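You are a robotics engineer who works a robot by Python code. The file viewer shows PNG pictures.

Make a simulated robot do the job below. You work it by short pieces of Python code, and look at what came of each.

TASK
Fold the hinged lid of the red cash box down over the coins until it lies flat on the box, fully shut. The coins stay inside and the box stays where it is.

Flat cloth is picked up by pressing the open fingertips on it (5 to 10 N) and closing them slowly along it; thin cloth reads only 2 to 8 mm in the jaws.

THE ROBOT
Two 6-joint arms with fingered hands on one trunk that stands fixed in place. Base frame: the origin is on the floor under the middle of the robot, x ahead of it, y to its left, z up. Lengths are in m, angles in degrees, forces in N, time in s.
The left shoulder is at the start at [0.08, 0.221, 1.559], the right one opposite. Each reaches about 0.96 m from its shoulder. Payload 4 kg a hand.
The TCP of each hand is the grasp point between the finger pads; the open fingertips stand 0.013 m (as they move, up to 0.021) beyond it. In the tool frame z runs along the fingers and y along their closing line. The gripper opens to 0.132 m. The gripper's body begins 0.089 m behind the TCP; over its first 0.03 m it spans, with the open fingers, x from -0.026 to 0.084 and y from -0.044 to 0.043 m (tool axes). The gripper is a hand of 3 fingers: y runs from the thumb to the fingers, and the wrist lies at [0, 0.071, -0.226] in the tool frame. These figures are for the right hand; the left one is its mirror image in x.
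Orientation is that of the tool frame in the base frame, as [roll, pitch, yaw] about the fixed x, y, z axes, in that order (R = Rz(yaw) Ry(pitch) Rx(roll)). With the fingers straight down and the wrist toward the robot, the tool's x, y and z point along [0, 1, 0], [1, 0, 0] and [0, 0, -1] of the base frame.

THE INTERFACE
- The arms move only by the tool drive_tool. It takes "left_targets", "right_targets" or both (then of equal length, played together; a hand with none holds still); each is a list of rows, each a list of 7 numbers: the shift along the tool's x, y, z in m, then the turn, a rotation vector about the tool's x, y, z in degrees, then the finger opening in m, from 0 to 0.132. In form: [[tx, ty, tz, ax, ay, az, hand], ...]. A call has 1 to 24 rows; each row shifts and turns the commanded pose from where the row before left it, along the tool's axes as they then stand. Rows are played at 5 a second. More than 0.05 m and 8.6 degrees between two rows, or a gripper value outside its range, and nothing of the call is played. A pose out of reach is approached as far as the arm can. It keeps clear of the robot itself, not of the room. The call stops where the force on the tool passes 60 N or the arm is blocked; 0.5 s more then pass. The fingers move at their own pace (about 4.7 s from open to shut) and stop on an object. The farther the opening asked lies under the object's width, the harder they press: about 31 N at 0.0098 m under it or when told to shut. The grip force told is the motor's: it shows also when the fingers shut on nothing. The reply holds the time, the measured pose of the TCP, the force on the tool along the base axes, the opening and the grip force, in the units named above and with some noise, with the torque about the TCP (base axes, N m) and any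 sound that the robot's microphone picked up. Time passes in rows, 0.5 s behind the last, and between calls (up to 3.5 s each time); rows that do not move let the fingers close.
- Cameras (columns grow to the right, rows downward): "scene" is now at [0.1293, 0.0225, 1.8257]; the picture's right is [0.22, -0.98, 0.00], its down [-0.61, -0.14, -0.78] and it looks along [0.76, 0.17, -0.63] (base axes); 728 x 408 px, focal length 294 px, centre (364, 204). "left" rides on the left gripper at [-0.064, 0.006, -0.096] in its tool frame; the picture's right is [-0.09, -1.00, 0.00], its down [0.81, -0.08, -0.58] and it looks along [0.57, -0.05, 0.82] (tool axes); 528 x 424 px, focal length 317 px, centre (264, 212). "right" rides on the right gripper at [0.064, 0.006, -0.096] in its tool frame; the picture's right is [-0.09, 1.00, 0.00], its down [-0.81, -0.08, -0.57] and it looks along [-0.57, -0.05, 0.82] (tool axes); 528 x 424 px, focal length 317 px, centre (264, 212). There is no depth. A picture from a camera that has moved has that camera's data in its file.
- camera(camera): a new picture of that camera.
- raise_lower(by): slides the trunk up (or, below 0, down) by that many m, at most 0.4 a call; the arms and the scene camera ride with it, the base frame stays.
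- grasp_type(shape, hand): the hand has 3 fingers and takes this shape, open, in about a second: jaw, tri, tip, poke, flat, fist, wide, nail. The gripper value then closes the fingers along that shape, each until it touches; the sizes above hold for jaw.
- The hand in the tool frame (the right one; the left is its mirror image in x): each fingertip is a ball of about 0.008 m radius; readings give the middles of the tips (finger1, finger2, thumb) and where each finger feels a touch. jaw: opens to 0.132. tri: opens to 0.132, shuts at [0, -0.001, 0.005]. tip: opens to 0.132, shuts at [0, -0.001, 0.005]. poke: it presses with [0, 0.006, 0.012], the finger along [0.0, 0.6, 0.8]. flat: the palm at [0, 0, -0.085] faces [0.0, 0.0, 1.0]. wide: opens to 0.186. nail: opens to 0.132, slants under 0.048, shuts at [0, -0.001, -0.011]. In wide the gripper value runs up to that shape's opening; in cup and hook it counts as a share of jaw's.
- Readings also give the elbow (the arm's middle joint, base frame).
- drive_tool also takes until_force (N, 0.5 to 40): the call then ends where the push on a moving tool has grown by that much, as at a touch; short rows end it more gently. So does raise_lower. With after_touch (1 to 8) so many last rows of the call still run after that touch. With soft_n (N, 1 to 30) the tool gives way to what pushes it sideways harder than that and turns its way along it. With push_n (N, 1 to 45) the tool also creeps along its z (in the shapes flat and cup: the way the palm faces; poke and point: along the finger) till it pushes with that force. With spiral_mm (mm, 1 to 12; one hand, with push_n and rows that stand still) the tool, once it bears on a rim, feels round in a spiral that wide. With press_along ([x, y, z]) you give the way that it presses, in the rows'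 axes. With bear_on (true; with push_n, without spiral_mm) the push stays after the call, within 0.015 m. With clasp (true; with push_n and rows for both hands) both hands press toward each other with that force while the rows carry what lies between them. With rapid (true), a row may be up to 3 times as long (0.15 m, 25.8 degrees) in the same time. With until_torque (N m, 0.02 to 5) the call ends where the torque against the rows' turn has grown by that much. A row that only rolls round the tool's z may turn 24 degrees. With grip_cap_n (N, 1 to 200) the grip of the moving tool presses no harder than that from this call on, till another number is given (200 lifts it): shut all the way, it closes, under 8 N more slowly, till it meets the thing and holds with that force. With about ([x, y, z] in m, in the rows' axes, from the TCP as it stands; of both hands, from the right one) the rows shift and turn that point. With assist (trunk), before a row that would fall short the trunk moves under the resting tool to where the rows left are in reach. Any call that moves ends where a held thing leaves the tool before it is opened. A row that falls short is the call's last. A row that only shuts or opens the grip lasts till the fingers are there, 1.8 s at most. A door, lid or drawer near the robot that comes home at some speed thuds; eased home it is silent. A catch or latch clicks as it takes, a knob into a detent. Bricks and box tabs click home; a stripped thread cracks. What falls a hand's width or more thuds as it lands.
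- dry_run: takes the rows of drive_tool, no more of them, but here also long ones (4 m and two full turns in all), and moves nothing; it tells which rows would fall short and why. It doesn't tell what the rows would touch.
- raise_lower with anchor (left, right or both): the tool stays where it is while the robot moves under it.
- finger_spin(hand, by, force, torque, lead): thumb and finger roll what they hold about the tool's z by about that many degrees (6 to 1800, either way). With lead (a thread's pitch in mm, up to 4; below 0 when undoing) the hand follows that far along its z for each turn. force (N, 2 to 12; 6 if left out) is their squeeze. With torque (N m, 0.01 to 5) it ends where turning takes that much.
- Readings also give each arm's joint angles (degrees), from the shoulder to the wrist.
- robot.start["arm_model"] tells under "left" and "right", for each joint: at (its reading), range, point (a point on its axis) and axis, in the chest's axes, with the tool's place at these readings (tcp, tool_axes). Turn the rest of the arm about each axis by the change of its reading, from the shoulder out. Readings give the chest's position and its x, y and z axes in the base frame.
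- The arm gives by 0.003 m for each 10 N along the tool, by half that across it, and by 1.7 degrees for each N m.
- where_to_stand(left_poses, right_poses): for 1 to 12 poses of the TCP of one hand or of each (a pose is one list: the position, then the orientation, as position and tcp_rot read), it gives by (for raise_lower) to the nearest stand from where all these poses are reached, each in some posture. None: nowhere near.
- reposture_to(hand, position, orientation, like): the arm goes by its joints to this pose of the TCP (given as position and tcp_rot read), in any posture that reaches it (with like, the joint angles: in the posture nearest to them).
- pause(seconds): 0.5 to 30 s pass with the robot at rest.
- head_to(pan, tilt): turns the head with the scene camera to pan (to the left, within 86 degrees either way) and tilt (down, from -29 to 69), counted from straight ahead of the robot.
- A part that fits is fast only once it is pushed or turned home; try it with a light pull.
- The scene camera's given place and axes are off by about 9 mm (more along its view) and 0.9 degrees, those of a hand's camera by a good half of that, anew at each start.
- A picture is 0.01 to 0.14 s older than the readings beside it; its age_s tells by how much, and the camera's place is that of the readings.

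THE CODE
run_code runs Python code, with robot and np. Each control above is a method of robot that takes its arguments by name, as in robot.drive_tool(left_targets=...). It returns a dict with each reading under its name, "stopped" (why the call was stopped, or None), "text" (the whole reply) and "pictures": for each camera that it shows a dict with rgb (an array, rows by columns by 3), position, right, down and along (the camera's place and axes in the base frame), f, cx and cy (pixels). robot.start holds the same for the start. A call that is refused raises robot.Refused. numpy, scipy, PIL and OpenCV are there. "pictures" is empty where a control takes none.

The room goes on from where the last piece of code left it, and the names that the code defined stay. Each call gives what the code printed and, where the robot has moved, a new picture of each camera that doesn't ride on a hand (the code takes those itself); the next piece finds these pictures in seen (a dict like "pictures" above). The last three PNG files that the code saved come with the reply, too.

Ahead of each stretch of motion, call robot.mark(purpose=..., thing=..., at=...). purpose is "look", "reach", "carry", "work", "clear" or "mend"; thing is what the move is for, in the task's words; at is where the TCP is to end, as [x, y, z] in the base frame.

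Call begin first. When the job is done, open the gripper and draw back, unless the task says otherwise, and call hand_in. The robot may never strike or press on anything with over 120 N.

Request:
begin()

```text
The code runs in /workdir/runs/start0.
clock: 0.0
left_position: [0.4418, 0.5943, 0.9423]
left_tcp_rot: [-179.9, 0.1, 90.0]
left_ft_force: [0.3, -0.5, 0.2]
left_wrist_torque: [-0.02, -0.01, 0.02]
left_grip_width: 0.1317
left_gripper_force: 0.1
left_shape: jaw
left_fingertips: [[-0.0123, 0.0748, 0.006], [0.012, 0.0737, 0.0049], [-0.0004, -0.0753, 0.0029]]
left_joint angles: [40.9, 33.4, 0.0, 46.6, -26.5, -110.1, -43.3]
left_elbow: [0.2619, 0.374, 1.2671]
right_position: [0.6006, -0.22, 0.9419]
right_tcp_rot: [-180.0, 0.1, 90.1]
right_ft_force: [-0.5, -0.7, -0.2]
right_wrist_torque: [0.0, -0.01, -0.01]
right_grip_width: 0.1319
right_gripper_force: 0.1
right_shape: jaw
right_fingertips: [[0.012, 0.074, 0.0052], [-0.0123, 0.0736, 0.0055], [-0.0004, -0.0747, 0.0045]]
right_joint angles: [0.0, 39.0, 0.0, 36.8, 0.0, -115.7, 0.0]
right_elbow: [0.3475, -0.2198, 1.2911]
trunk travel left (down, up): [-0.811, 0.029]
chest position: [0.0049, -0.0004, 1.5603]
chest axes: [[1.0, 0.0, -0.0031], [0.0, 1.0, -0.001], [0.0031, 0.001, 1.0]]
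head pan, tilt: [12.5, 38.7]
at 0 s; pictures: scene
```

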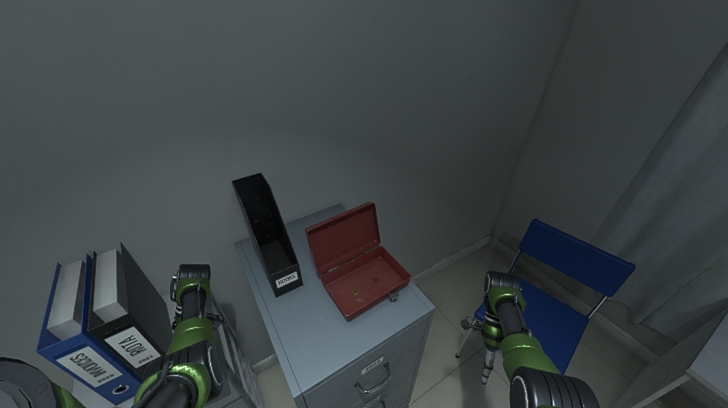

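```python
from PIL import Image
import json
s=robot.start
print({k:v for k,v in s.items() if k not in('pictures','text')})
p=s['pictures']['scene']
print({k:v for k,v in p.items() if k!='rgb'})
im=Image.fromarray(p['rgb'])
im.crop((270,170,450,350)).resize((1080,1080),Image.LANCZOS).save('crop.png')
L=robot.camera(camera='left'); R=robot.camera(camera='right')
Image.fromarray(L['pictures']['left']['rgb']).save('l.png')
Image.fromarray(R['pictures']['right']['rgb']).save('r.png')
```

```text
{'stopped': None, 'clock': 0.0, 'left_position': [0.4418, 0.5943, 0.9423], 'left_tcp_rot': [-179.9, 0.1, 90.0], 'left_ft_force': [0.3, -0.5, 0.2], 'left_wrist_torque': [-0.02, -0.01, 0.02], 'left_grip_width': 0.1317, 'left_gripper_force': 0.1, 'left_shape': 'jaw', 'left_fingertips': [[-0.0123, 0.0748, 0.006], [0.012, 0.0737, 0.0049], [-0.0004, -0.0753, 0.0029]], 'left_joint angles': [40.9, 33.4, 0.0, 46.6, -26.5, -110.1, -43.3], 'left_elbow': [0.2619, 0.374, 1.2671], 'right_position': [0.6006, -0.22, 0.9419], 'right_tcp_rot': [-180.0, 0.1, 90.1], 'right_ft_force': [-0.5, -0.7, -0.2], 'right_wrist_torque': [0.0, -0.01, -0.01], 'right_grip_width': 0.1319, 'right_gripper_force': 0.1, 'right_shape': 'jaw', 'right_fingertips': [[0.012, 0.074, 0.0052], [-0.0123, 0.0736, 0.0055], [-0.0004, -0.0747, 0.0045]], 'right_joint angles': [0.0, 39.0, 0.0, 36.8, 0.0, -115.7, 0.0], 'right_elbow': [0.3475, -0.2198, 1.2911], 'trunk travel left (down, up)': [-0.811, 0.029], 'chest position': [0.0049, -0.0004, 1.5603], 'chest axes': [[1.0, 0.0, -0.0031], [0.0, 1.0, -0.001], [0.0031, 0.001, 1.0]], 'head pan, tilt': [12.5, 38.7], 'arm_model': {'left': {'at': [40.89, 33.39, 0.0, 46.59, -26.53, -110.12, -43.34], 'range': [[-107.0, 107.0], [-66.0, 124.0], [0.0, 0.0], [2.0, 147.0], [-164.0, 164.0], [-115.0, 115.0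], [-172.0, 172.0]], 'point': [[0.0748, 0.2191, 0.1042], [0.0751, 0.2192, 0.0006], [0.1222, 0.2599, -0.0931], [0.256, 0.3754, -0.2909], [0.3327, 0.4417, -0.347], [0.5059, 0.5916, -0.3867], [0.4612, 0.5916, -0.4406]], 'axis': [[-0.0031, -0.001, 1.0], [0.6546, -0.756, 0.0013], [0.0, 0.0, 0.0], [0.6546, -0.756, 0.0013], [-0.745, -0.6448, 0.1709], [0.5283, -0.7268, -0.439], [0.6387, -0.0005, 0.7694]], 'slides': [False, False, False, False, False, False, False], 'tcp': [0.4364, 0.5918, -0.6127], 'tool_axes': [[-0.0002, 1.0, 0.0009], [1.0, 0.0002, 0.0053], [0.0053, 0.0009, -1.0]]}, 'right': {'at': [0.0, 38.97, 0.0, 36.82, 0.0, -115.68, 0.0], 'range': [[-107.0, 107.0], [-66.0, 124.0], [0.0, 0.0], [2.0, 147.0], [-164.0, 164.0], [-115.0, 115.0], [-172.0, 172.0]], 'point': [[0.0748, -0.2225, 0.1038], [0.0751, -0.2224, 0.0002], [0.1462, -0.2223, -0.0871], [0.3413, -0.2222, -0.2667], [0.4383, -0.2221, -0.33], [0.6639, -0.2221, -0.3864], [0.6192, -0.222, -0.4403]], 'axis': [[0.0031, 0.001, -1.0], [-0.0001, -1.0, -0.001], [0.0, 0.0, 0.0], [-0.0001, -1.0, -0.001], [0.9702, 0.0002, -0.2424], [0.0, -1.0, -0.001], [-0.639, 0.0008, -0.7692]], 'slides': [False, False, False, False, False, False, False], 'tcp': [0.5943, -0.2218, -0.6124], 'tool_axes': [[0.0, 1.0, 0.001], [1.0, 0.0, 0.005], [0.005, 0.001, -1.0]]}}}
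{'position': array([0.1293, 0.0225, 1.8257]), 'right': array([ 2.159e-01, -9.764e-01,  3.000e-04]), 'down': array([-0.6123, -0.1357, -0.7789]), 'along': array([ 0.7606,  0.168 , -0.6271]), 'f': 293.8, 'cx': 364.0, 'cy': 204.0, 'age_s': 0.042}
at 0 s; pictures: crop.png, l.png, r.png
```

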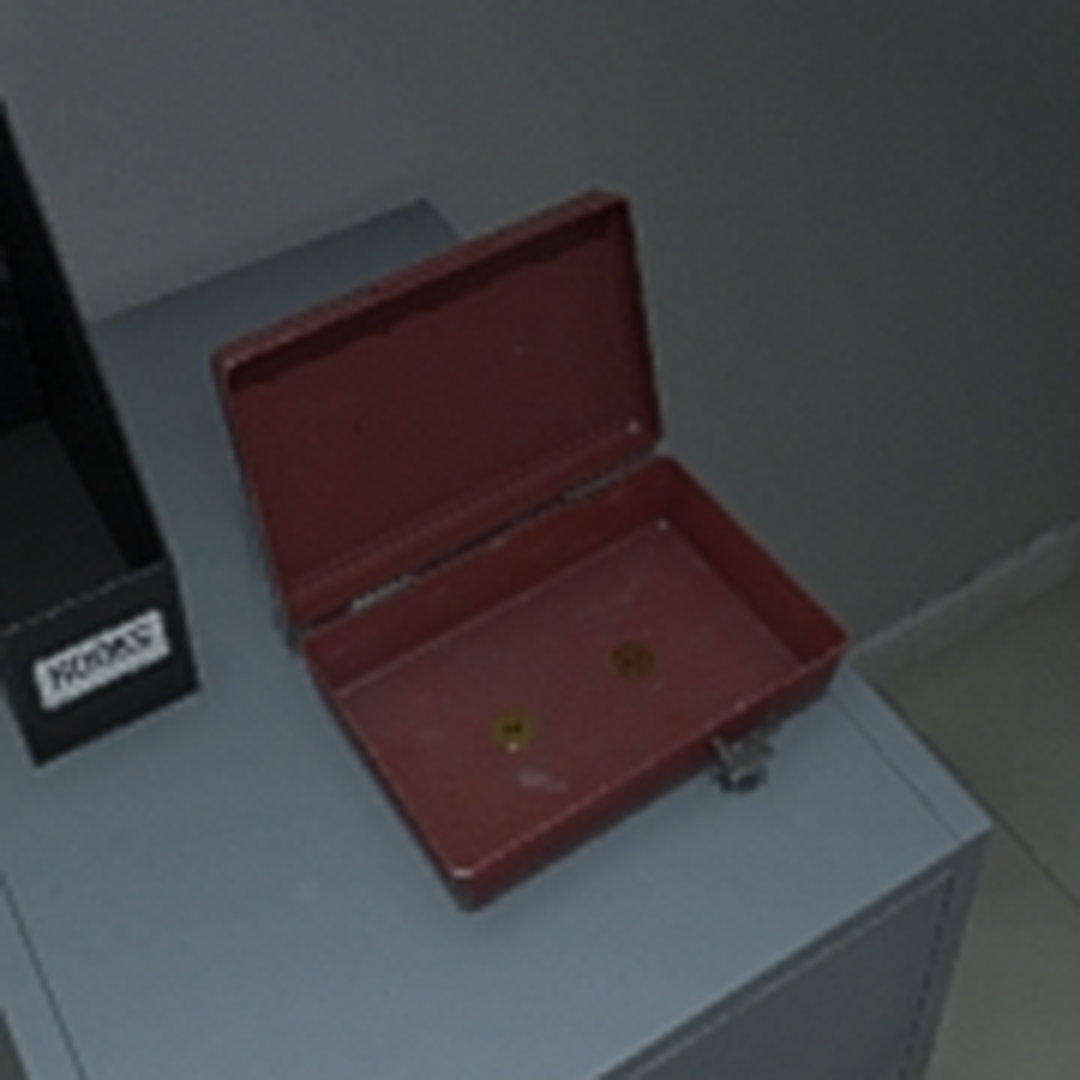

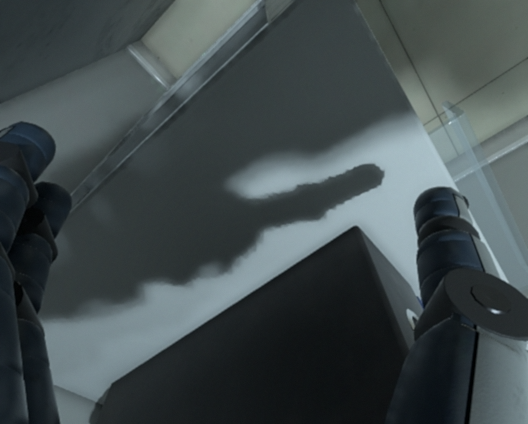

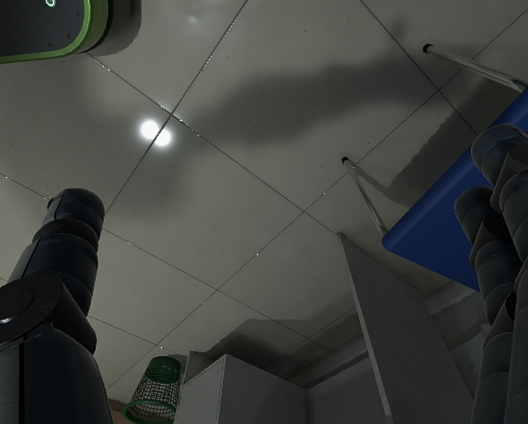

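```python
def avg(cam,n=8):
    ps=[robot.camera(camera=cam)['pictures'][cam] for _ in range(n)]
    q=dict(ps[-1]); q['rgb']=np.mean([x['rgb'].astype(float) for x in ps],0)
    return q
def ray(p,u,v):
    d=np.array(p['along'])+np.array(p['right'])*(u-p['cx'])/p['f']+np.array(p['down'])*(v-p['cy'])/p['f']
    return d/np.linalg.norm(d)
def atz(p,u,v,z):
    d=ray(p,u,v); o=np.array(p['position']); return o+d*(z-o[2])/d[2]
def proj(p,X):
    d=np.array(X)-np.array(p['position']); z=d@p['along']
    return np.array([p['cx']+p['f']*(d@p['right'])/z,p['cy']+p['f']*(d@p['down'])/z])
def show(p,box,sc,name,g=0.6):
    a=(255*(np.clip(p['rgb'],0,255)/255.)**g).astype(np.uint8)
    im=Image.fromarray(a).crop(box); im=im.resize((im.width*sc,im.height*sc),Image.BICUBIC); im.save(name); return im
S0=avg('scene',10)
show(S0,(0,0,728,408),2,'full.png')
show(S0,(290,190,430,330),8,'crop.png')
px={'hl':(320.5,276.7),'hr':(382,245.8),'fl':(347,315.8),'fr':(411.3,276.7),'cabFR':(435,308),'cabBR':(341,203),'cabBL':(234,243),'cabFL':(295,397)}
for z in (0.7,0.8,0.9,1.0,1.1):
    P={k:atz(S0,*v,z) for k,v in px.items()}
    print(z,{k:np.round(v[:2],3).tolist() for k,v in P.items()})
    n=np.linalg.norm
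    print('   ',n(P['hl']-P['hr']),n(P['fl']-P['fr']),n(P['hl']-P['fl']),n(P['hr']-P['fr']),'cab',n(P['cabFR']-P['cabBR']),n(P['cabBL']-P['cabBR']),n(P['cabFL']-P['cabFR']))
print([atz(S0,*v,0) for v in [(415,283),(490,243),(255,373),(277,363)]])
```

```text
0.7 {'hl': [0.922, 0.406], 'hr': [1.177, 0.158], 'fl': [0.757, 0.233], 'fr': [1.013, -0.009], 'cabFR': [0.873, -0.122], 'cabBR': [1.474, 0.464], 'cabBL': [1.029, 0.919], 'cabFL': [0.433, 0.327]}
    0.3555003382718937 0.35242172030838187 0.23825722912305847 0.23361285544474017 cab 0.8395784168135642 0.6365721654456514 0.6282135566210835
0.8 {'hl': [0.851, 0.372], 'hr': [1.084, 0.146], 'fl': [0.701, 0.214], 'fr': [0.935, -0.006], 'cabFR': [0.807, -0.109], 'cabBR': [1.354, 0.425], 'cabBL': [0.949, 0.84], 'cabFL': [0.406, 0.3]}
    0.32391995821753683 0.32111482501581884 0.21709197824599907 0.2128601810692635 cab 0.7649956312744716 0.5800231590100422 0.5724070756207207
0.9 {'hl': [0.781, 0.337], 'hr': [0.991, 0.134], 'fl': [0.646, 0.196], 'fr': [0.856, -0.003], 'cabFR': [0.74, -0.096], 'cabBR': [1.235, 0.386], 'cabBL': [0.869, 0.76], 'cabFL': [0.379, 0.273]}
    0.29233957816318024 0.28980792972325586 0.19592672736893946 0.19210750669378687 cab 0.6904128457353792 0.5234741525744333 0.5166005946203579
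1.0 {'hl': [0.711, 0.303], 'hr': [0.898, 0.122], 'fl': [0.59, 0.177], 'fr': [0.778, -0.0], 'cabFR': [0.674, -0.084], 'cabBR': [1.115, 0.346], 'cabBL': [0.789, 0.68], 'cabFL': [0.352, 0.246]}
    0.2607591981088235 0.25850103443069283 0.17476147649188004 0.17135483231831036 cab 0.6158300601962867 0.4669251461388241 0.46079411361999517
1.1 {'hl': [0.64, 0.269], 'hr': [0.805, 0.11], 'fl': [0.534, 0.158], 'fr': [0.699, 0.002], 'cabFR': [0.608, -0.071], 'cabBR': [0.996, 0.307], 'cabBL': [0.709, 0.601], 'cabFL': [0.325, 0.219]}
    0.22917881805446674 0.22719413913812975 0.15359622561482056 0.15060215794283374 cab 0.541247274657194 0.41037613970321485 0.40498763261963233
[array([ 1.51182534, -0.06039277,  0.        ]), array([ 2.05885702, -0.64930986,  0.        ]), array([6.86718166e-01, 7.90282315e-01, 2.22044605e-16]), array([0.76524736, 0.69046608, 0.        ])]
at 0 s; pictures: full.png, crop.png
```

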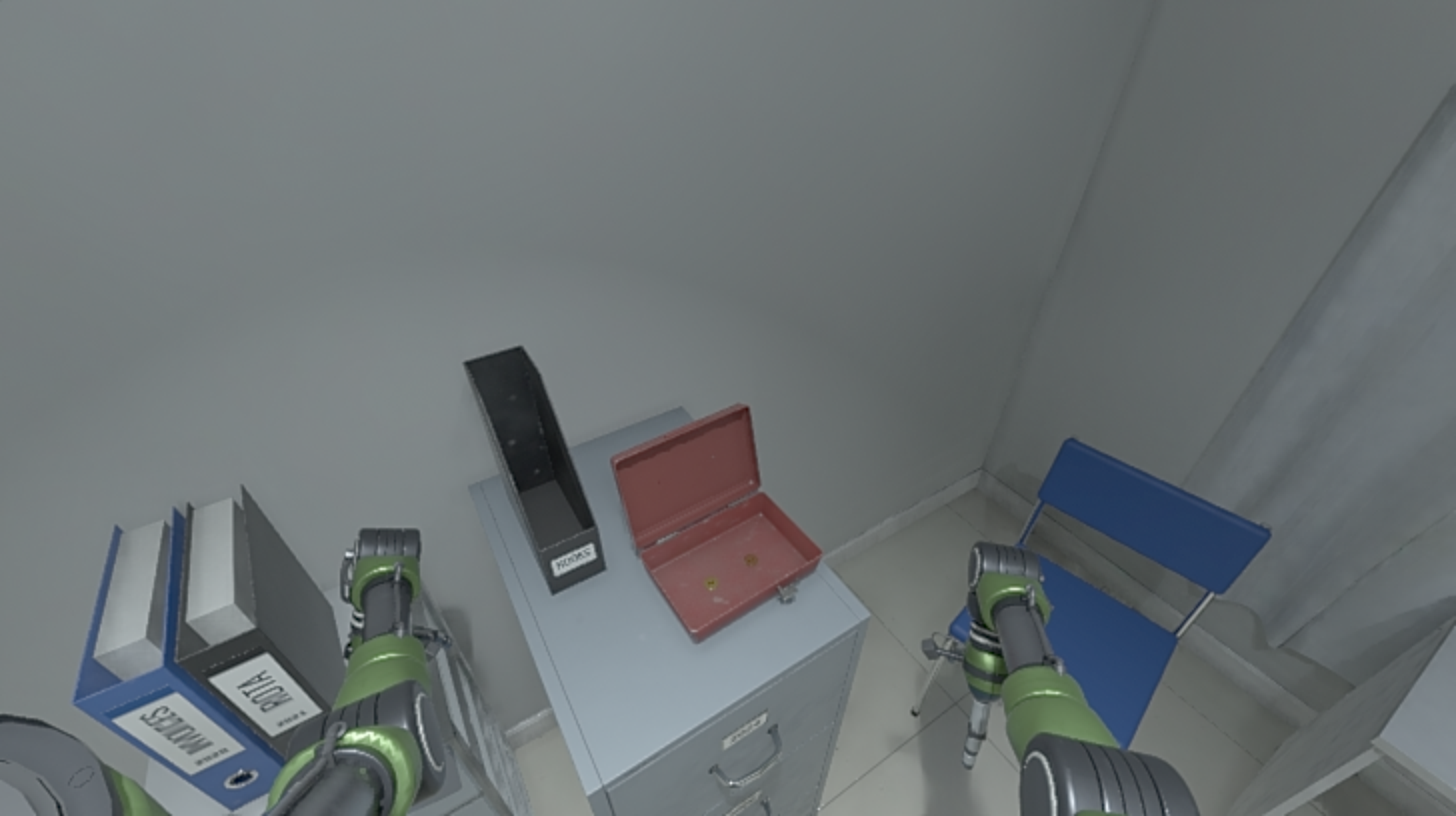

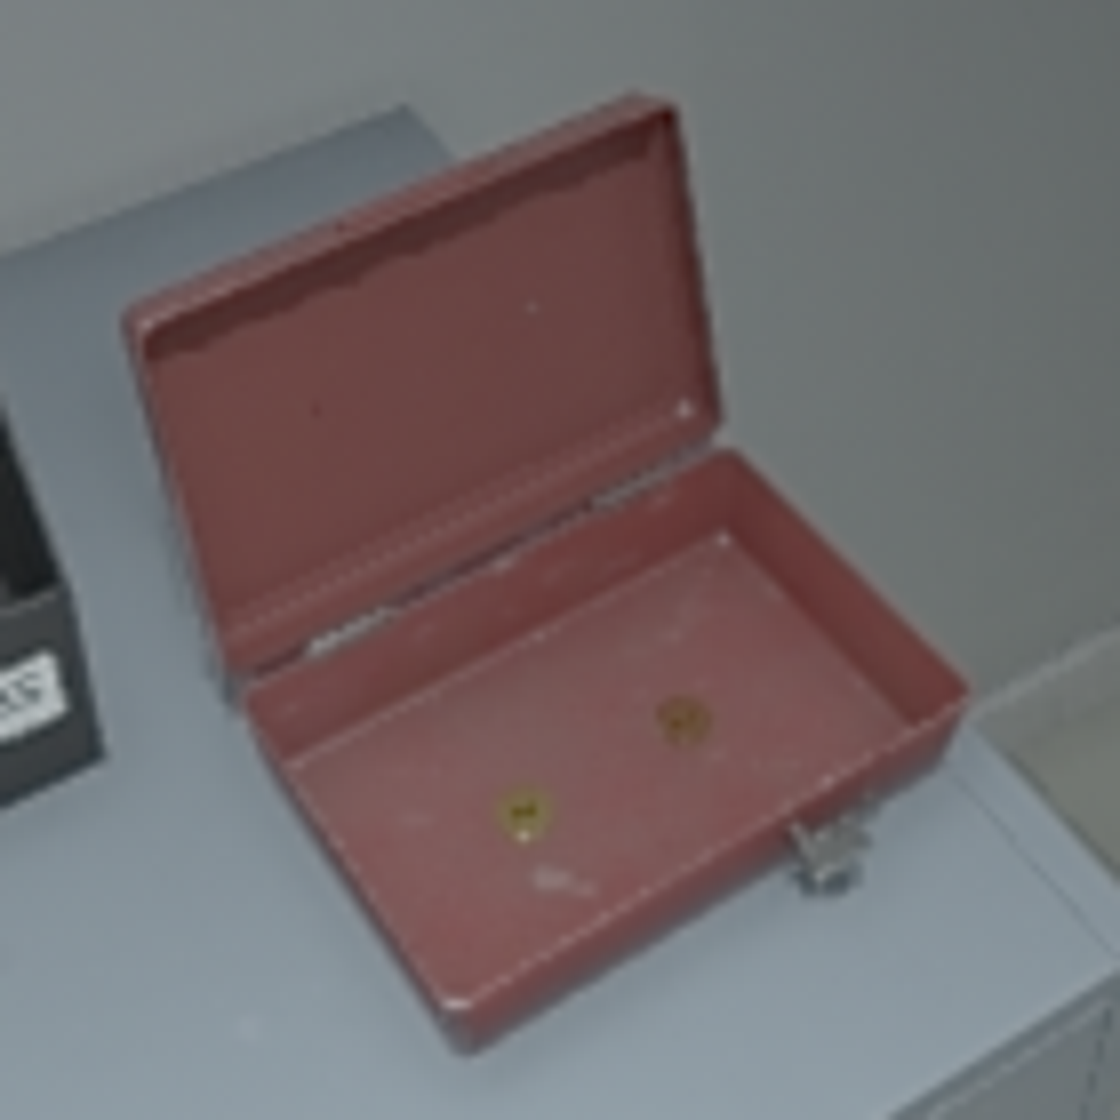

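```python
from scipy.optimize import least_squares
from scipy.spatial.transform import Rotation as Rot, Slerp
from PIL import ImageDraw
def c2p(x,y): return (290+x/8,190+y/8)
obs={'hl':c2p(238,692),'hr':c2p(733,442),'fl':c2p(452,1015),'fr':c2p(975,692),'tl':c2p(138,332),'tr':c2p(678,103),'tlo':c2p(118,312),'tro':c2p(640,87),'flb':c2p(462,1062),'frb':c2p(948,757)}
def model(q,z):
    x,y,yaw,W,D,th,T,H=q
    b=np.array([np.cos(yaw),np.sin(yaw),0]);u=np.array([b[1],-b[0],0]);k=np.array([0,0,1.])
    h=np.array([x,y,z]); r=-b*np.cos(th)+k*np.sin(th); n=b*np.sin(th)+k*np.cos(th)
    return {'hl':h-u*W/2,'hr':h+u*W/2,'fl':h-u*W/2-b*D,'fr':h+u*W/2-b*D,'tl':h-u*W/2+r*(D+.004),'tr':h+u*W/2+r*(D+.004),'tlo':h-u*W/2+r*(D+.004)+n*T,'tro':h+u*W/2+r*(D+.004)+n*T,'flb':h-u*W/2-b*D-k*H,'frb':h+u*W/2-b*D-k*H}
for z in (1.03,1.06,1.09):
    f=lambda q:np.concatenate([proj(S0,model(q,z)[k])-np.array(v) for k,v in obs.items()])
    r=least_squares(f,[.75,.2,.8,.24,.16,1.9,.02,.05]); q=r.x
    print(z,np.round(q,4),np.degrees(q[[2,5]]),np.abs(r.fun).max())
# finger outlines in tool frame
Rp=avg('right',4); show(Rp,(0,0,528,424),2,'r.png',0.5)
st=robot.start
R0=Rot.from_euler('xyz',st['right_tcp_rot'],degrees=True).as_matrix(); P0=np.array(st['right_position'])
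o=R0.T@(Rp['position']-P0); print(o)
def tool_at(u,v,x):
    d=R0.T@ray(Rp,u,v); return o+d*(x-o[0])/d[0]
for uv in [(78,189),(104,208),(48,205),(100,245),(36,235),(95,290),(20,280),(97,340),(108,420),(25,305)]:
    print('thumb',uv,np.round(tool_at(*uv,0),4))
for uv in [(500,124),(471,150),(490,210),(510,270),(515,350)]:
    print('f1',uv,np.round(tool_at(*uv,0.012),4))
for uv in [(475,187),(455,205),(465,260),(478,290),(476,350),(470,420)]:
    print('f2',uv,np.round(tool_at(*uv,-0.012),4))
show(S0,(440,260,560,400),7,'hand.png')
```

```text
1.03 [0.7804 0.2093 0.8104 0.2503 0.17   1.8479 0.0248 0.0414] [ 46.43286699 105.87478587] 1.7180787808779883
1.06 [0.7558 0.2022 0.8105 0.2408 0.1635 1.8477 0.0239 0.0398] [ 46.43804677 105.86565118] 1.7102882121020002
1.09 [0.7312 0.1951 0.8106 0.2314 0.157  1.8475 0.0229 0.0383] [ 46.4436499 105.8557679] 1.7018584291599268
[ 0.06352004  0.00491117 -0.09831101]
thumb (78, 189) [ 0.     -0.083   0.0208]
thumb (104, 208) [ 0.     -0.0639  0.0035]
thumb (48, 205) [ 0.     -0.09    0.0092]
thumb (100, 245) [ 0.     -0.0555 -0.0193]
thumb (36, 235) [ 0.     -0.0827 -0.011 ]
thumb (95, 290) [ 0.     -0.0483 -0.0389]
thumb (20, 280) [ 0.    -0.074 -0.033]
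thumb (97, 340) [ 0.     -0.0407 -0.0547]
thumb (108, 420) [ 0.     -0.0308 -0.072 ]
thumb (25, 305) [ 0.     -0.0662 -0.0427]
f1 (500, 124) [0.012  0.0922 0.0227]
f1 (471, 150) [0.012  0.071  0.0028]
f1 (490, 210) [ 0.012   0.058  -0.0315]
f1 (510, 270) [ 0.012   0.0505 -0.052 ]
f1 (515, 350) [ 0.012   0.0409 -0.069 ]
f2 (475, 187) [-0.012   0.0859  0.016 ]
f2 (455, 205) [-0.012   0.0723  0.0044]
f2 (465, 260) [-0.012   0.0612 -0.0251]
f2 (478, 290) [-0.012   0.0588 -0.0371]
f2 (476, 350) [-0.012   0.0489 -0.0549]
f2 (470, 420) [-0.012   0.0399 -0.0697]
at 0 s; pictures: r.png, hand.png
```

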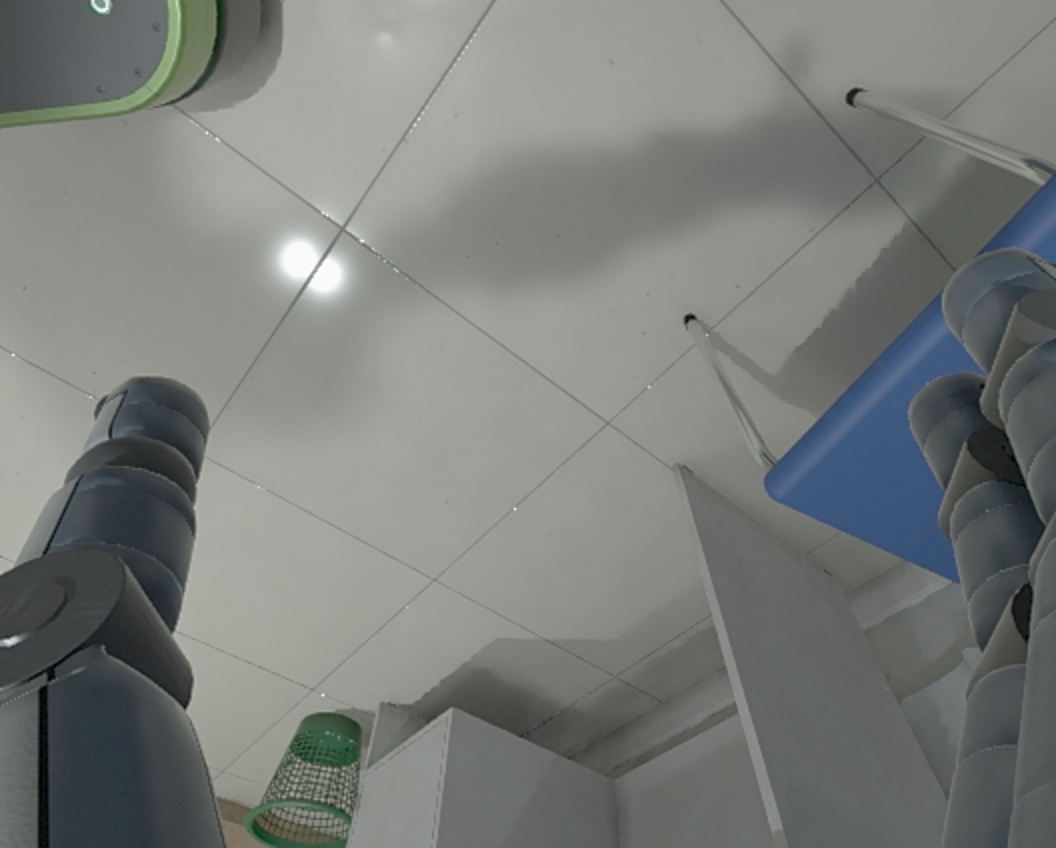

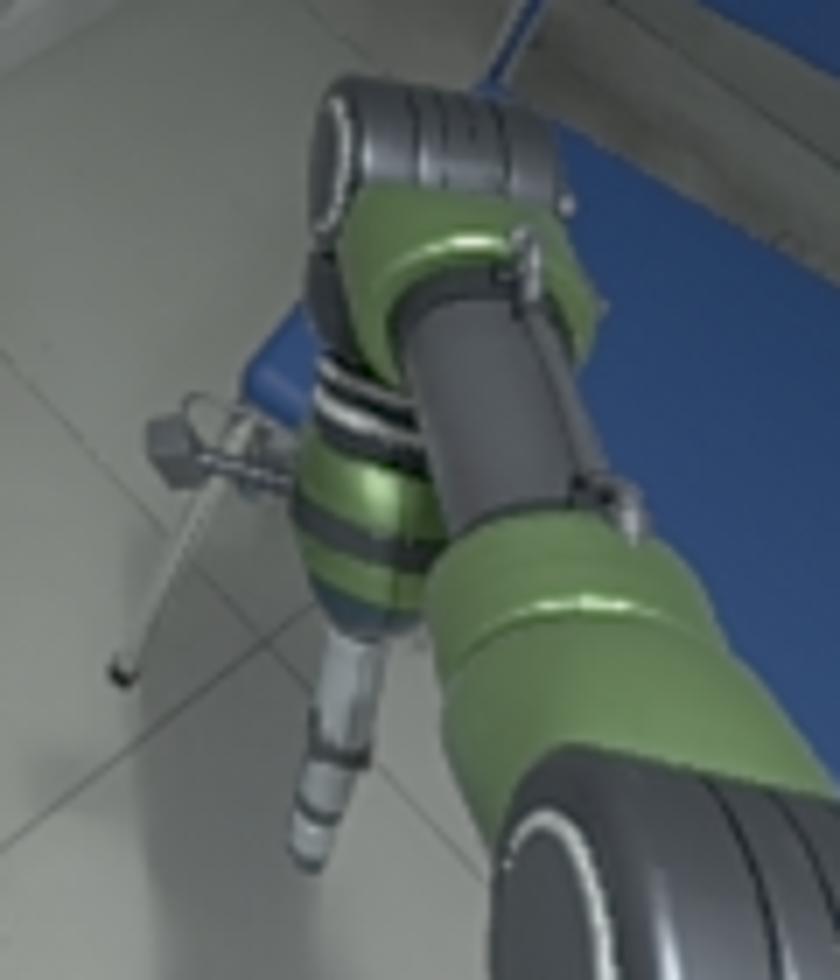

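```python
AM=robot.start['arm_model']; CH=np.array(st['chest position']); CA=np.array(st['chest axes']).T
def fk(hand,q,dz=0):
    m=AM[hand]; R=np.eye(3); t=np.zeros(3); pts=[]
    for i in range(7):
        a=np.array(m['axis'][i]); p=np.array(m['point'][i]); pts.append(R@p+t)
        if np.linalg.norm(a)<.5: continue
        Ri=Rot.from_rotvec(a/np.linalg.norm(a)*np.radians(q[i]-m['at'][i])).as_matrix()
        t=R@(p-Ri@p)+t; R=R@Ri
    c=CH+[0,0,dz]
    return c+CA@(R@np.array(m['tcp'])+t), CA@R@np.array(m['tool_axes']).T, [c+CA@p for p in pts]
def ik(hand,P,R,q0,dz=0):
    idx=[0,1,3,4,5,6]
    def full(x):
        q=np.zeros(7); q[idx]=x; return q
    def f(x):
        p,r,_=fk(hand,full(x),dz); return np.r_[(p-P)*3,Rot.from_matrix(r@R.T).as_rotvec()]
    r=least_squares(f,np.array(q0,float)[idx]); return full(r.x),np.abs(r.fun).max()
print(fk('left',st['left_joint angles'])[:2])
yaw=0.8105; b=np.array([np.cos(yaw),np.sin(yaw),0]);u=np.array([b[1],-b[0],0]);k=np.array([0,0,1.]); h=np.array([.7558,.2022,1.06])
def ori(phi,beta=0):
    p=np.radians(phi); R=np.c_[-u,np.sin(p)*b+np.cos(p)*k,np.cos(p)*b-np.sin(p)*k]
    return R@Rot.from_euler('y',-beta,degrees=True).as_matrix()
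def lidpt(th,r,n,uu=0):
    t=np.radians(th); return h+u*uu+r*(-b*np.cos(t)+k*np.sin(t))+n*(b*np.sin(t)+k*np.cos(t))
for uu in (0,-.04):
  for beta in (0,15):
    for th,phi in ((106,50),(106,60),(106,70),(106,80),(80,50),(60,40),(30,30),(5,15)):
        q,e=ik('left',lidpt(th,.16,.012,uu),ori(phi,beta),[0,50,0,50,0,-100,0])
        print(uu,beta,th,phi,np.round(q),round(e,3))
print('file')
for uv in [(276,297),(303,285)]: print(atz(S0,*uv,1.02))
for z in (1.1,1.12,1.14): print(z,[np.round(atz(S0,*uv,z),3) for uv in [(269,276),(298,263)]])
for z in (1.28,1.32,1.36): print(z,[np.round(atz(S0,*uv,z),3) for uv in [(232,181),(261,173),(269,185)]])
print('binder')
for z in (1.15,1.2,1.25): print(z,[np.round(atz(S0,*uv,z),3) for uv in [(121,243),(128,315),(88,331)]])
show(S0,(20,160,330,408),4,'leftside.png')
```

```text
(array([0.43959282, 0.59097849, 0.94575225]), array([[-8.45306276e-04,  1.00001384e+00,  3.05499389e-03],
       [ 1.00000050e+00,  8.52049084e-04,  3.71803038e-04],
       [ 3.70269368e-04,  3.05512898e-03, -1.00001502e+00]]))
0 0 106 50 [  -4.   51.    0.   57.    0. -109.   50.] 0.0
0 0 106 60 [  -1.   58.    0.   46.    8. -111.   50.] 0.0
0 0 106 70 [   1.   69.    0.   26.   15. -108.   48.] 0.0
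0 0 106 80 [   4.   75.    0.   12.   21. -107.   45.] 0.048
0 0 80 50 [  -9.   44.    0.   73.    0. -117.   55.] 0.0
0 0 60 40 [ -16.   35.    0.   84.  -10. -114.   59.] 0.0
0 0 30 30 [ -26.   25.    0.   86.  -20. -104.   66.] 0.0
0 0 5 15 [-33.  20.   0.  74. -34. -88.  78.] 0.0
0 15 106 50 [   0.   44.    0.   71.    9. -107.   40.] 0.0
0 15 106 60 [   3.   49.    0.   63.   17. -111.   41.] 0.0
0 15 106 70 [   5.   55.    0.   51.   24. -113.   42.] 0.0
0 15 106 80 [   7.   65.    0.   32.   31. -111.   40.] 0.0
0 15 80 50 [  -5.   37.    0.   85.    9. -113.   46.] 0.0
0 15 60 40 [ -13.   28.    0.   95.   -2. -108.   48.] 0.0
0 15 30 30 [-23.  17.   0.  97. -13. -96.  54.] 0.0
0 15 5 15 [-30.  11.   0.  87. -30. -78.  65.] 0.0
-0.04 0 106 50 [  -1.   46.    0.   68.    0. -114.   48.] 0.0
-0.04 0 106 60 [   1.   51.    0.   59.    8. -118.   48.] 0.0
-0.04 0 106 70 [   4.   58.    0.   47.   15. -119.   49.] 0.0
-0.04 0 106 80 [   6.   71.    0.   20.   21. -113.   45.] 0.0
-0.04 0 80 50 [  -7.   39.    0.   82.    0. -121.   53.] 0.0
-0.04 0 60 40 [ -14.   30.    0.   93.  -10. -117.   56.] 0.0
-0.04 0 30 30 [ -24.   19.    0.   95.  -20. -106.   64.] 0.0
-0.04 0 5 15 [-32.  14.   0.  84. -34. -90.  76.] 0.0
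-0.04 15 106 50 [   3.   39.    0.   79.   10. -111.   38.] 0.0
-0.04 15 106 60 [   5.   44.    0.   72.   18. -116.   40.] 0.0
-0.04 15 106 70 [   8.   50.    0.   62.   25. -119.   42.] 0.0
-0.04 15 106 80 [  10.   57.    0.   48.   32. -119.   42.] 0.0
-0.04 15 80 50 [  -2.   33.    0.   93.    9. -117.   44.] 0.0
-0.04 15 60 40 [ -10.   23.    0.  103.   -1. -111.   46.] 0.0
-0.04 15 30 30 [-21.  12.   0. 105. -13. -98.  52.] 0.0
-0.04 15 5 15 [-29.   5.   0.  94. -29. -79.  63.] 0.0
file
[0.5923113  0.40748648 1.02      ]
[0.65274381 0.34147913 1.02      ]
1.1 [array([0.609, 0.422, 1.1  ]), array([0.675, 0.356, 1.1  ])]
1.12 [array([0.596, 0.411, 1.12 ]), array([0.66 , 0.347, 1.12 ])]
1.14 [array([0.583, 0.4  , 1.14 ]), array([0.645, 0.338, 1.14 ])]
1.28 [array([0.815, 0.617, 1.28 ]), array([0.88 , 0.548, 1.28 ]), array([0.82 , 0.488, 1.28 ])]
1.32 [array([0.765, 0.574, 1.32 ]), array([0.825, 0.509, 1.32 ]), array([0.77 , 0.454, 1.32 ])]
1.36 [array([0.714, 0.53 , 1.36 ]), array([0.77 , 0.471, 1.36 ]), array([0.719, 0.42 , 1.36 ])]
binder
1.15 [array([0.592, 0.908, 1.15 ]), array([0.39 , 0.683, 1.15 ]), array([0.335, 0.742, 1.15 ])]
1.2 [array([0.558, 0.842, 1.2  ]), array([0.371, 0.634, 1.2  ]), array([0.32 , 0.689, 1.2  ])]
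1.25 [array([0.524, 0.777, 1.25 ]), array([0.352, 0.585, 1.25 ]), array([0.304, 0.636, 1.25 ])]
at 0 s; pictures: leftside.png
```

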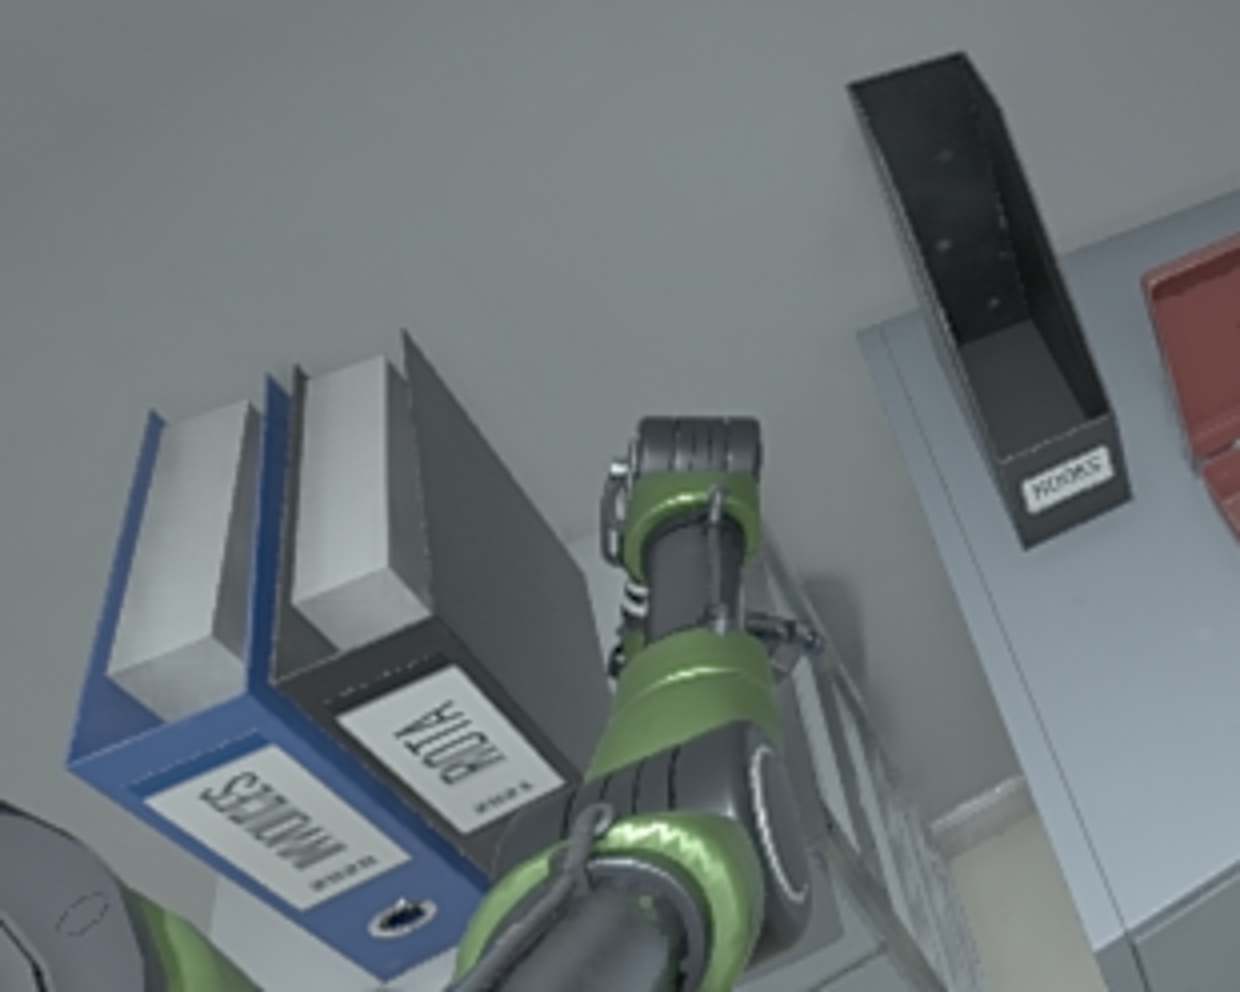

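```python
def pose(r): return np.array(r['left_position']),Rot.from_euler('xyz',r['left_tcp_rot'],degrees=True).as_matrix()
def rows_from(P,R,path):
    rows=[]
    for (p,r,g) in path:
        rows.append([*map(float,R.T@(p-P)),*map(float,Rot.from_matrix(R.T@r).as_rotvec(degrees=True)),float(g)]); P,R=p,r
    return rows
def ub(p): return np.round([p@u,p@b,p[2]],3)
Pc,Rc=pose(L)
Rg=ori(56,15); Pg=lidpt(106,.167,.012,.04)-0.085*Rg[:,2]
print(Pg,ub(Pg))
c1=Pc+k*0.20+u*0.05-b*0.02; c2=Pg-u*0.36-b*0.10+k*0.0
N=22; sl=Slerp([0,1],Rot.from_matrix([Rc,Rg]))
ss=np.linspace(0,1,400); B=np.array([(1-s)**3*Pc+3*(1-s)**2*s*c1+3*(1-s)*s*s*c2+s**3*Pg for s in ss]); al=np.r_[0,np.cumsum(np.linalg.norm(np.diff(B,axis=0),axis=1))]
v=np.minimum(1,np.minimum((np.arange(N)+.7)/4,(N-np.arange(N)-.3)/5)); fr=np.cumsum(v)/v.sum()
qs=np.array(st['left_joint angles']); qg,e=ik('left',Pg,Rg,[0,50,0,50,0,-100,0]); print(qg,e)
# wrist joints blend evenly; the first three joints carry the TCP along the curve
path=[];q=qs.copy()
for f_ in fr:
    p=np.array([np.interp(f_*al[-1],al,B[:,i]) for i in range(3)])
    w=qs[4:]+(qg[4:]-qs[4:])*f_; w[1]+=4*np.sin(np.pi*f_)
    x=least_squares(lambda x:fk('left',[x[0],x[1],0,x[2],*w])[0]-p,q[[0,1,3]]).x
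    q=np.array([x[0],x[1],0,x[2],*w]); _,r,pts=fk('left',q); r=Rot.from_matrix(r).as_matrix()
    g=0.132+(0.06-0.132)*min(1,f_*1.3)
    path.append((p,r,g))
    print(ub(p),'th',ub(p-r[:,1]*(g/2+.016)),'fi',ub(p+r[:,1]*(g/2+.016)),'cam',ub(p+r@[-.084,0,-.096]),'body',ub(p+r@[0,0,-.14]),'elb',ub(pts[3]),np.round(q))
rows=rows_from(Pc,Rc,path)
print(np.max([np.linalg.norm(r[:3]) for r in rows]),np.max([np.linalg.norm(r[3:6]) for r in rows]))
print(robot.dry_run(left_targets=rows)['text'])
```

```text
Traceback (most recent call last):
  File "code5", line 9, in <module>
    Pc,Rc=pose(L)
          ~~~~^^^
  File "code5", line 2, in pose
    def pose(r): return np.array(r['left_position']),Rot.from_euler('xyz',r['left_tcp_rot'],degrees=True).as_matrix()
                                 ~^^^^^^^^^^^^^^^^^
KeyError: 'left_position'
at 0 s; pictures: none, as the robot has not moved
```

```python
Pc,Rc=pose(st)
Rg=ori(56,15); Pg=lidpt(106,.167,.012,.04)-0.085*Rg[:,2]
print(Pg,ub(Pg))
c1=Pc+k*0.20+u*0.05-b*0.02; c2=Pg-u*0.36-b*0.10+k*0.0
N=22
ss=np.linspace(0,1,400); B=np.array([(1-s)**3*Pc+3*(1-s)**2*s*c1+3*(1-s)*s*s*c2+s**3*Pg for s in ss]); al=np.r_[0,np.cumsum(np.linalg.norm(np.diff(B,axis=0),axis=1))]
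v=np.minimum(1,np.minimum((np.arange(N)+.7)/4,(N-np.arange(N)-.3)/5)); fr=np.cumsum(v)/v.sum()
qs=np.array(st['left_joint angles']); qs,_=ik('left',Pc,Rc,qs); qg,e=ik('left',Pg,Rg,[0,50,0,50,0,-100,0]); print(qs,qg,e)
path=[];q=qs.copy()
for f_ in fr:
    p=np.array([np.interp(f_*al[-1],al,B[:,i]) for i in range(3)])
    w=qs[4:]+(qg[4:]-qs[4:])*f_; w[1]+=2*np.sin(np.pi*f_)
    x=least_squares(lambda x:fk('left',[x[0],x[1],0,x[2],*w])[0]-p,q[[0,1,3]]).x
    q=np.array([x[0],x[1],0,x[2],*w]); _,r,pts=fk('left',q); r=Rot.from_matrix(r).as_matrix()
    g=0.132+(0.06-0.132)*min(1,f_*1.3)
    path.append((p,r,g))
    print(ub(p),'th',ub(p-r[:,1]*(g/2+.016)),'fi',ub(p+r[:,1]*(g/2+.016)),'cam',ub(p+r@[-.084,0,-.096]),'body',ub(p+r@[0,0,-.14]),'elb',ub(pts[3]),np.round(q))
rows=rows_from(Pc,Rc,path)
print(np.max([np.linalg.norm(r[:3]) for r in rows]),np.max([np.linalg.norm(r[3:6]) for r in rows]))
print(robot.dry_run(left_targets=rows)['text'])
```

```text
[0.77687538 0.19824071 1.2852901 ] [0.426 0.679 1.285]
[  40.96717155   35.04109889    0.           43.08726554  -26.39138083
 -108.63818211  -42.64413843] [  -2.45359665   49.04459256    0.           75.39872904   14.65011843
 -119.4517158    47.61178846] 1.3541520238469218e-08
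[-0.088  0.734  0.949] th [-0.146  0.678  0.955] fi [-0.029  0.791  0.943] cam [-0.028  0.684  1.05 ] body [-0.086  0.748  1.088] elb [-0.066  0.492  1.308] [  41.   42.    0.   30.  -26. -109.  -42.]
[-0.083  0.732  0.965] th [-0.14   0.676  0.976] fi [-0.027  0.789  0.954] cam [-0.021  0.691  1.068] body [-0.081  0.756  1.103] elb [-0.061  0.521  1.344] [  40.   49.    0.   18.  -25. -109.  -40.]
[-0.076  0.728  0.99 ] th [-0.128  0.671  1.005] fi [-0.024  0.785  0.975] cam [-0.01   0.695  1.094] body [-0.071  0.76   1.126] elb [-0.054  0.546  1.386] [  40.   57.    0.    6.  -23. -109.  -36.]
[-0.064  0.721  1.023] th [-0.112  0.664  1.042] fi [-0.017  0.778  1.004] cam [0.006 0.696 1.126] body [-0.057  0.759  1.158] elb [-0.045  0.565  1.433] [  39.   64.    0.   -6.  -21. -109.  -32.]
[-0.05   0.711  1.058] th [-0.092  0.655  1.079] fi [-0.007  0.767  1.037] cam [0.026 0.692 1.159] body [-0.039  0.753  1.191] elb [-0.034  0.577  1.477] [  37.   72.    0.  -16.  -19. -110.  -27.]
[-0.032  0.7    1.091] th [-0.07   0.645  1.114] fi [0.006 0.756 1.068] cam [0.048 0.685 1.189] body [-0.018  0.744  1.223] elb [-0.02   0.581  1.517] [  35.   78.    0.  -24.  -17. -110.  -21.]
[-0.012  0.689  1.122] th [-0.046  0.634  1.146] fi [0.022 0.743 1.099] cam [0.073 0.676 1.216] body [0.007 0.734 1.253] elb [-0.004  0.58   1.552] [  33.   83.    0.  -31.  -14. -110.  -16.]
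[0.011 0.677 1.151] th [-0.019  0.624  1.175] fi [0.042 0.73  1.128] cam [0.101 0.666 1.241] body [0.035 0.721 1.282] elb [0.014 0.574 1.582] [  30.   88.    0.  -37.  -12. -111.  -11.]
[0.038 0.667 1.177] th [0.01  0.615 1.2  ] fi [0.066 0.719 1.155] cam [0.131 0.654 1.264] body [0.067 0.708 1.308] elb [0.034 0.565 1.608] [  27.   91.    0.  -41.  -10. -111.   -6.]
[0.068 0.658 1.201] th [0.042 0.607 1.222] fi [0.094 0.708 1.179] cam [0.164 0.643 1.283] body [0.101 0.695 1.331] elb [0.055 0.554 1.629] [  23.   95.    0.  -43.   -8. -112.   -1.]
[0.101 0.65  1.221] th [0.077 0.601 1.239] fi [0.125 0.7   1.202] cam [0.199 0.633 1.3  ] body [0.138 0.683 1.352] elb [0.075 0.54  1.645] [  19.   97.    0.  -44.   -5. -112.    4.]
[0.136 0.645 1.237] th [0.113 0.597 1.254] fi [0.158 0.693 1.221] cam [0.236 0.624 1.313] body [0.175 0.671 1.369] elb [0.095 0.526 1.656] [  15.   99.    0.  -44.   -3. -113.    9.]
[0.172 0.643 1.251] th [0.151 0.596 1.264] fi [0.193 0.69  1.238] cam [0.273 0.619 1.325] body [0.213 0.662 1.384] elb [0.113 0.513 1.66 ] [  12.  100.    0.  -42.   -1. -114.   14.]
[0.209 0.643 1.262] th [0.191 0.598 1.272] fi [0.228 0.688 1.252] cam [0.311 0.616 1.334] body [0.25  0.654 1.395] elb [0.129 0.502 1.659] [   9.   99.    0.  -38.    2. -114.   19.]
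[0.247 0.645 1.27 ] th [0.23  0.601 1.277] fi [0.264 0.689 1.264] cam [0.349 0.616 1.341] body [0.287 0.649 1.405] elb [0.144 0.492 1.652] [   6.   98.    0.  -33.    4. -115.   24.]
[0.286 0.649 1.277] th [0.27  0.606 1.28 ] fi [0.301 0.693 1.273] cam [0.387 0.619 1.348] body [0.323 0.646 1.412] elb [0.158 0.484 1.639] [   4.   96.    0.  -26.    6. -116.   29.]
[0.324 0.655 1.281] th [0.31  0.611 1.281] fi [0.337 0.699 1.281] cam [0.424 0.624 1.353] body [0.357 0.645 1.417] elb [0.17  0.477 1.62 ] [   2.   93.    0.  -17.    8. -117.   34.]
[0.36  0.663 1.284] th [0.348 0.618 1.28 ] fi [0.371 0.707 1.287] cam [0.458 0.631 1.358] body [0.387 0.644 1.42 ] elb [0.18  0.472 1.594] [  -0.   89.    0.   -7.   11. -118.   39.]
[0.388 0.669 1.285] th [0.378 0.625 1.278] fi [0.398 0.713 1.291] cam [0.483 0.636 1.363] body [0.409 0.644 1.421] elb [0.186 0.468 1.567] [  -1.   85.    0.    2.   12. -118.   42.]
[0.408 0.674 1.285] th [0.4   0.63  1.276] fi [0.417 0.718 1.294] cam [0.5   0.64  1.366] body [0.423 0.643 1.421] elb [0.188 0.464 1.54 ] [  -2.   81.    0.   11.   14. -119.   45.]
[0.421 0.678 1.285] th [0.414 0.634 1.274] fi [0.428 0.722 1.296] cam [0.51  0.642 1.369] body [0.431 0.642 1.42 ] elb [0.189 0.461 1.519] [  -2.   78.    0.   19.   14. -119.   47.]
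[0.426 0.679 1.285] th [0.42  0.635 1.273] fi [0.433 0.723 1.297] cam [0.514 0.642 1.37 ] body [0.433 0.641 1.42 ] elb [0.188 0.459 1.509] [  -2.   76.    0.   22.   15. -119.   48.]
0.038983244795415754 5.4058310046451234
left hand would fall short: row 3, 4, 5, 6, 7, 8, 9, 10, 11, 12, 13, 14, 15, 16, 17, 18, 19, 20, 21 (row 3: joint 5 at its end (1 is at the shoulder); short by 0.01 m and 1.0 degrees; another posture of the arm reaches the last pose; with assist the robot looks for a place from which the rows are in reach)
left fingertips at the last pose, as now bent (base frame): [[0.84, 0.232, 1.3], [0.825, 0.25, 1.302], [0.719, 0.152, 1.263]]
at 0 s; pictures: scene
```

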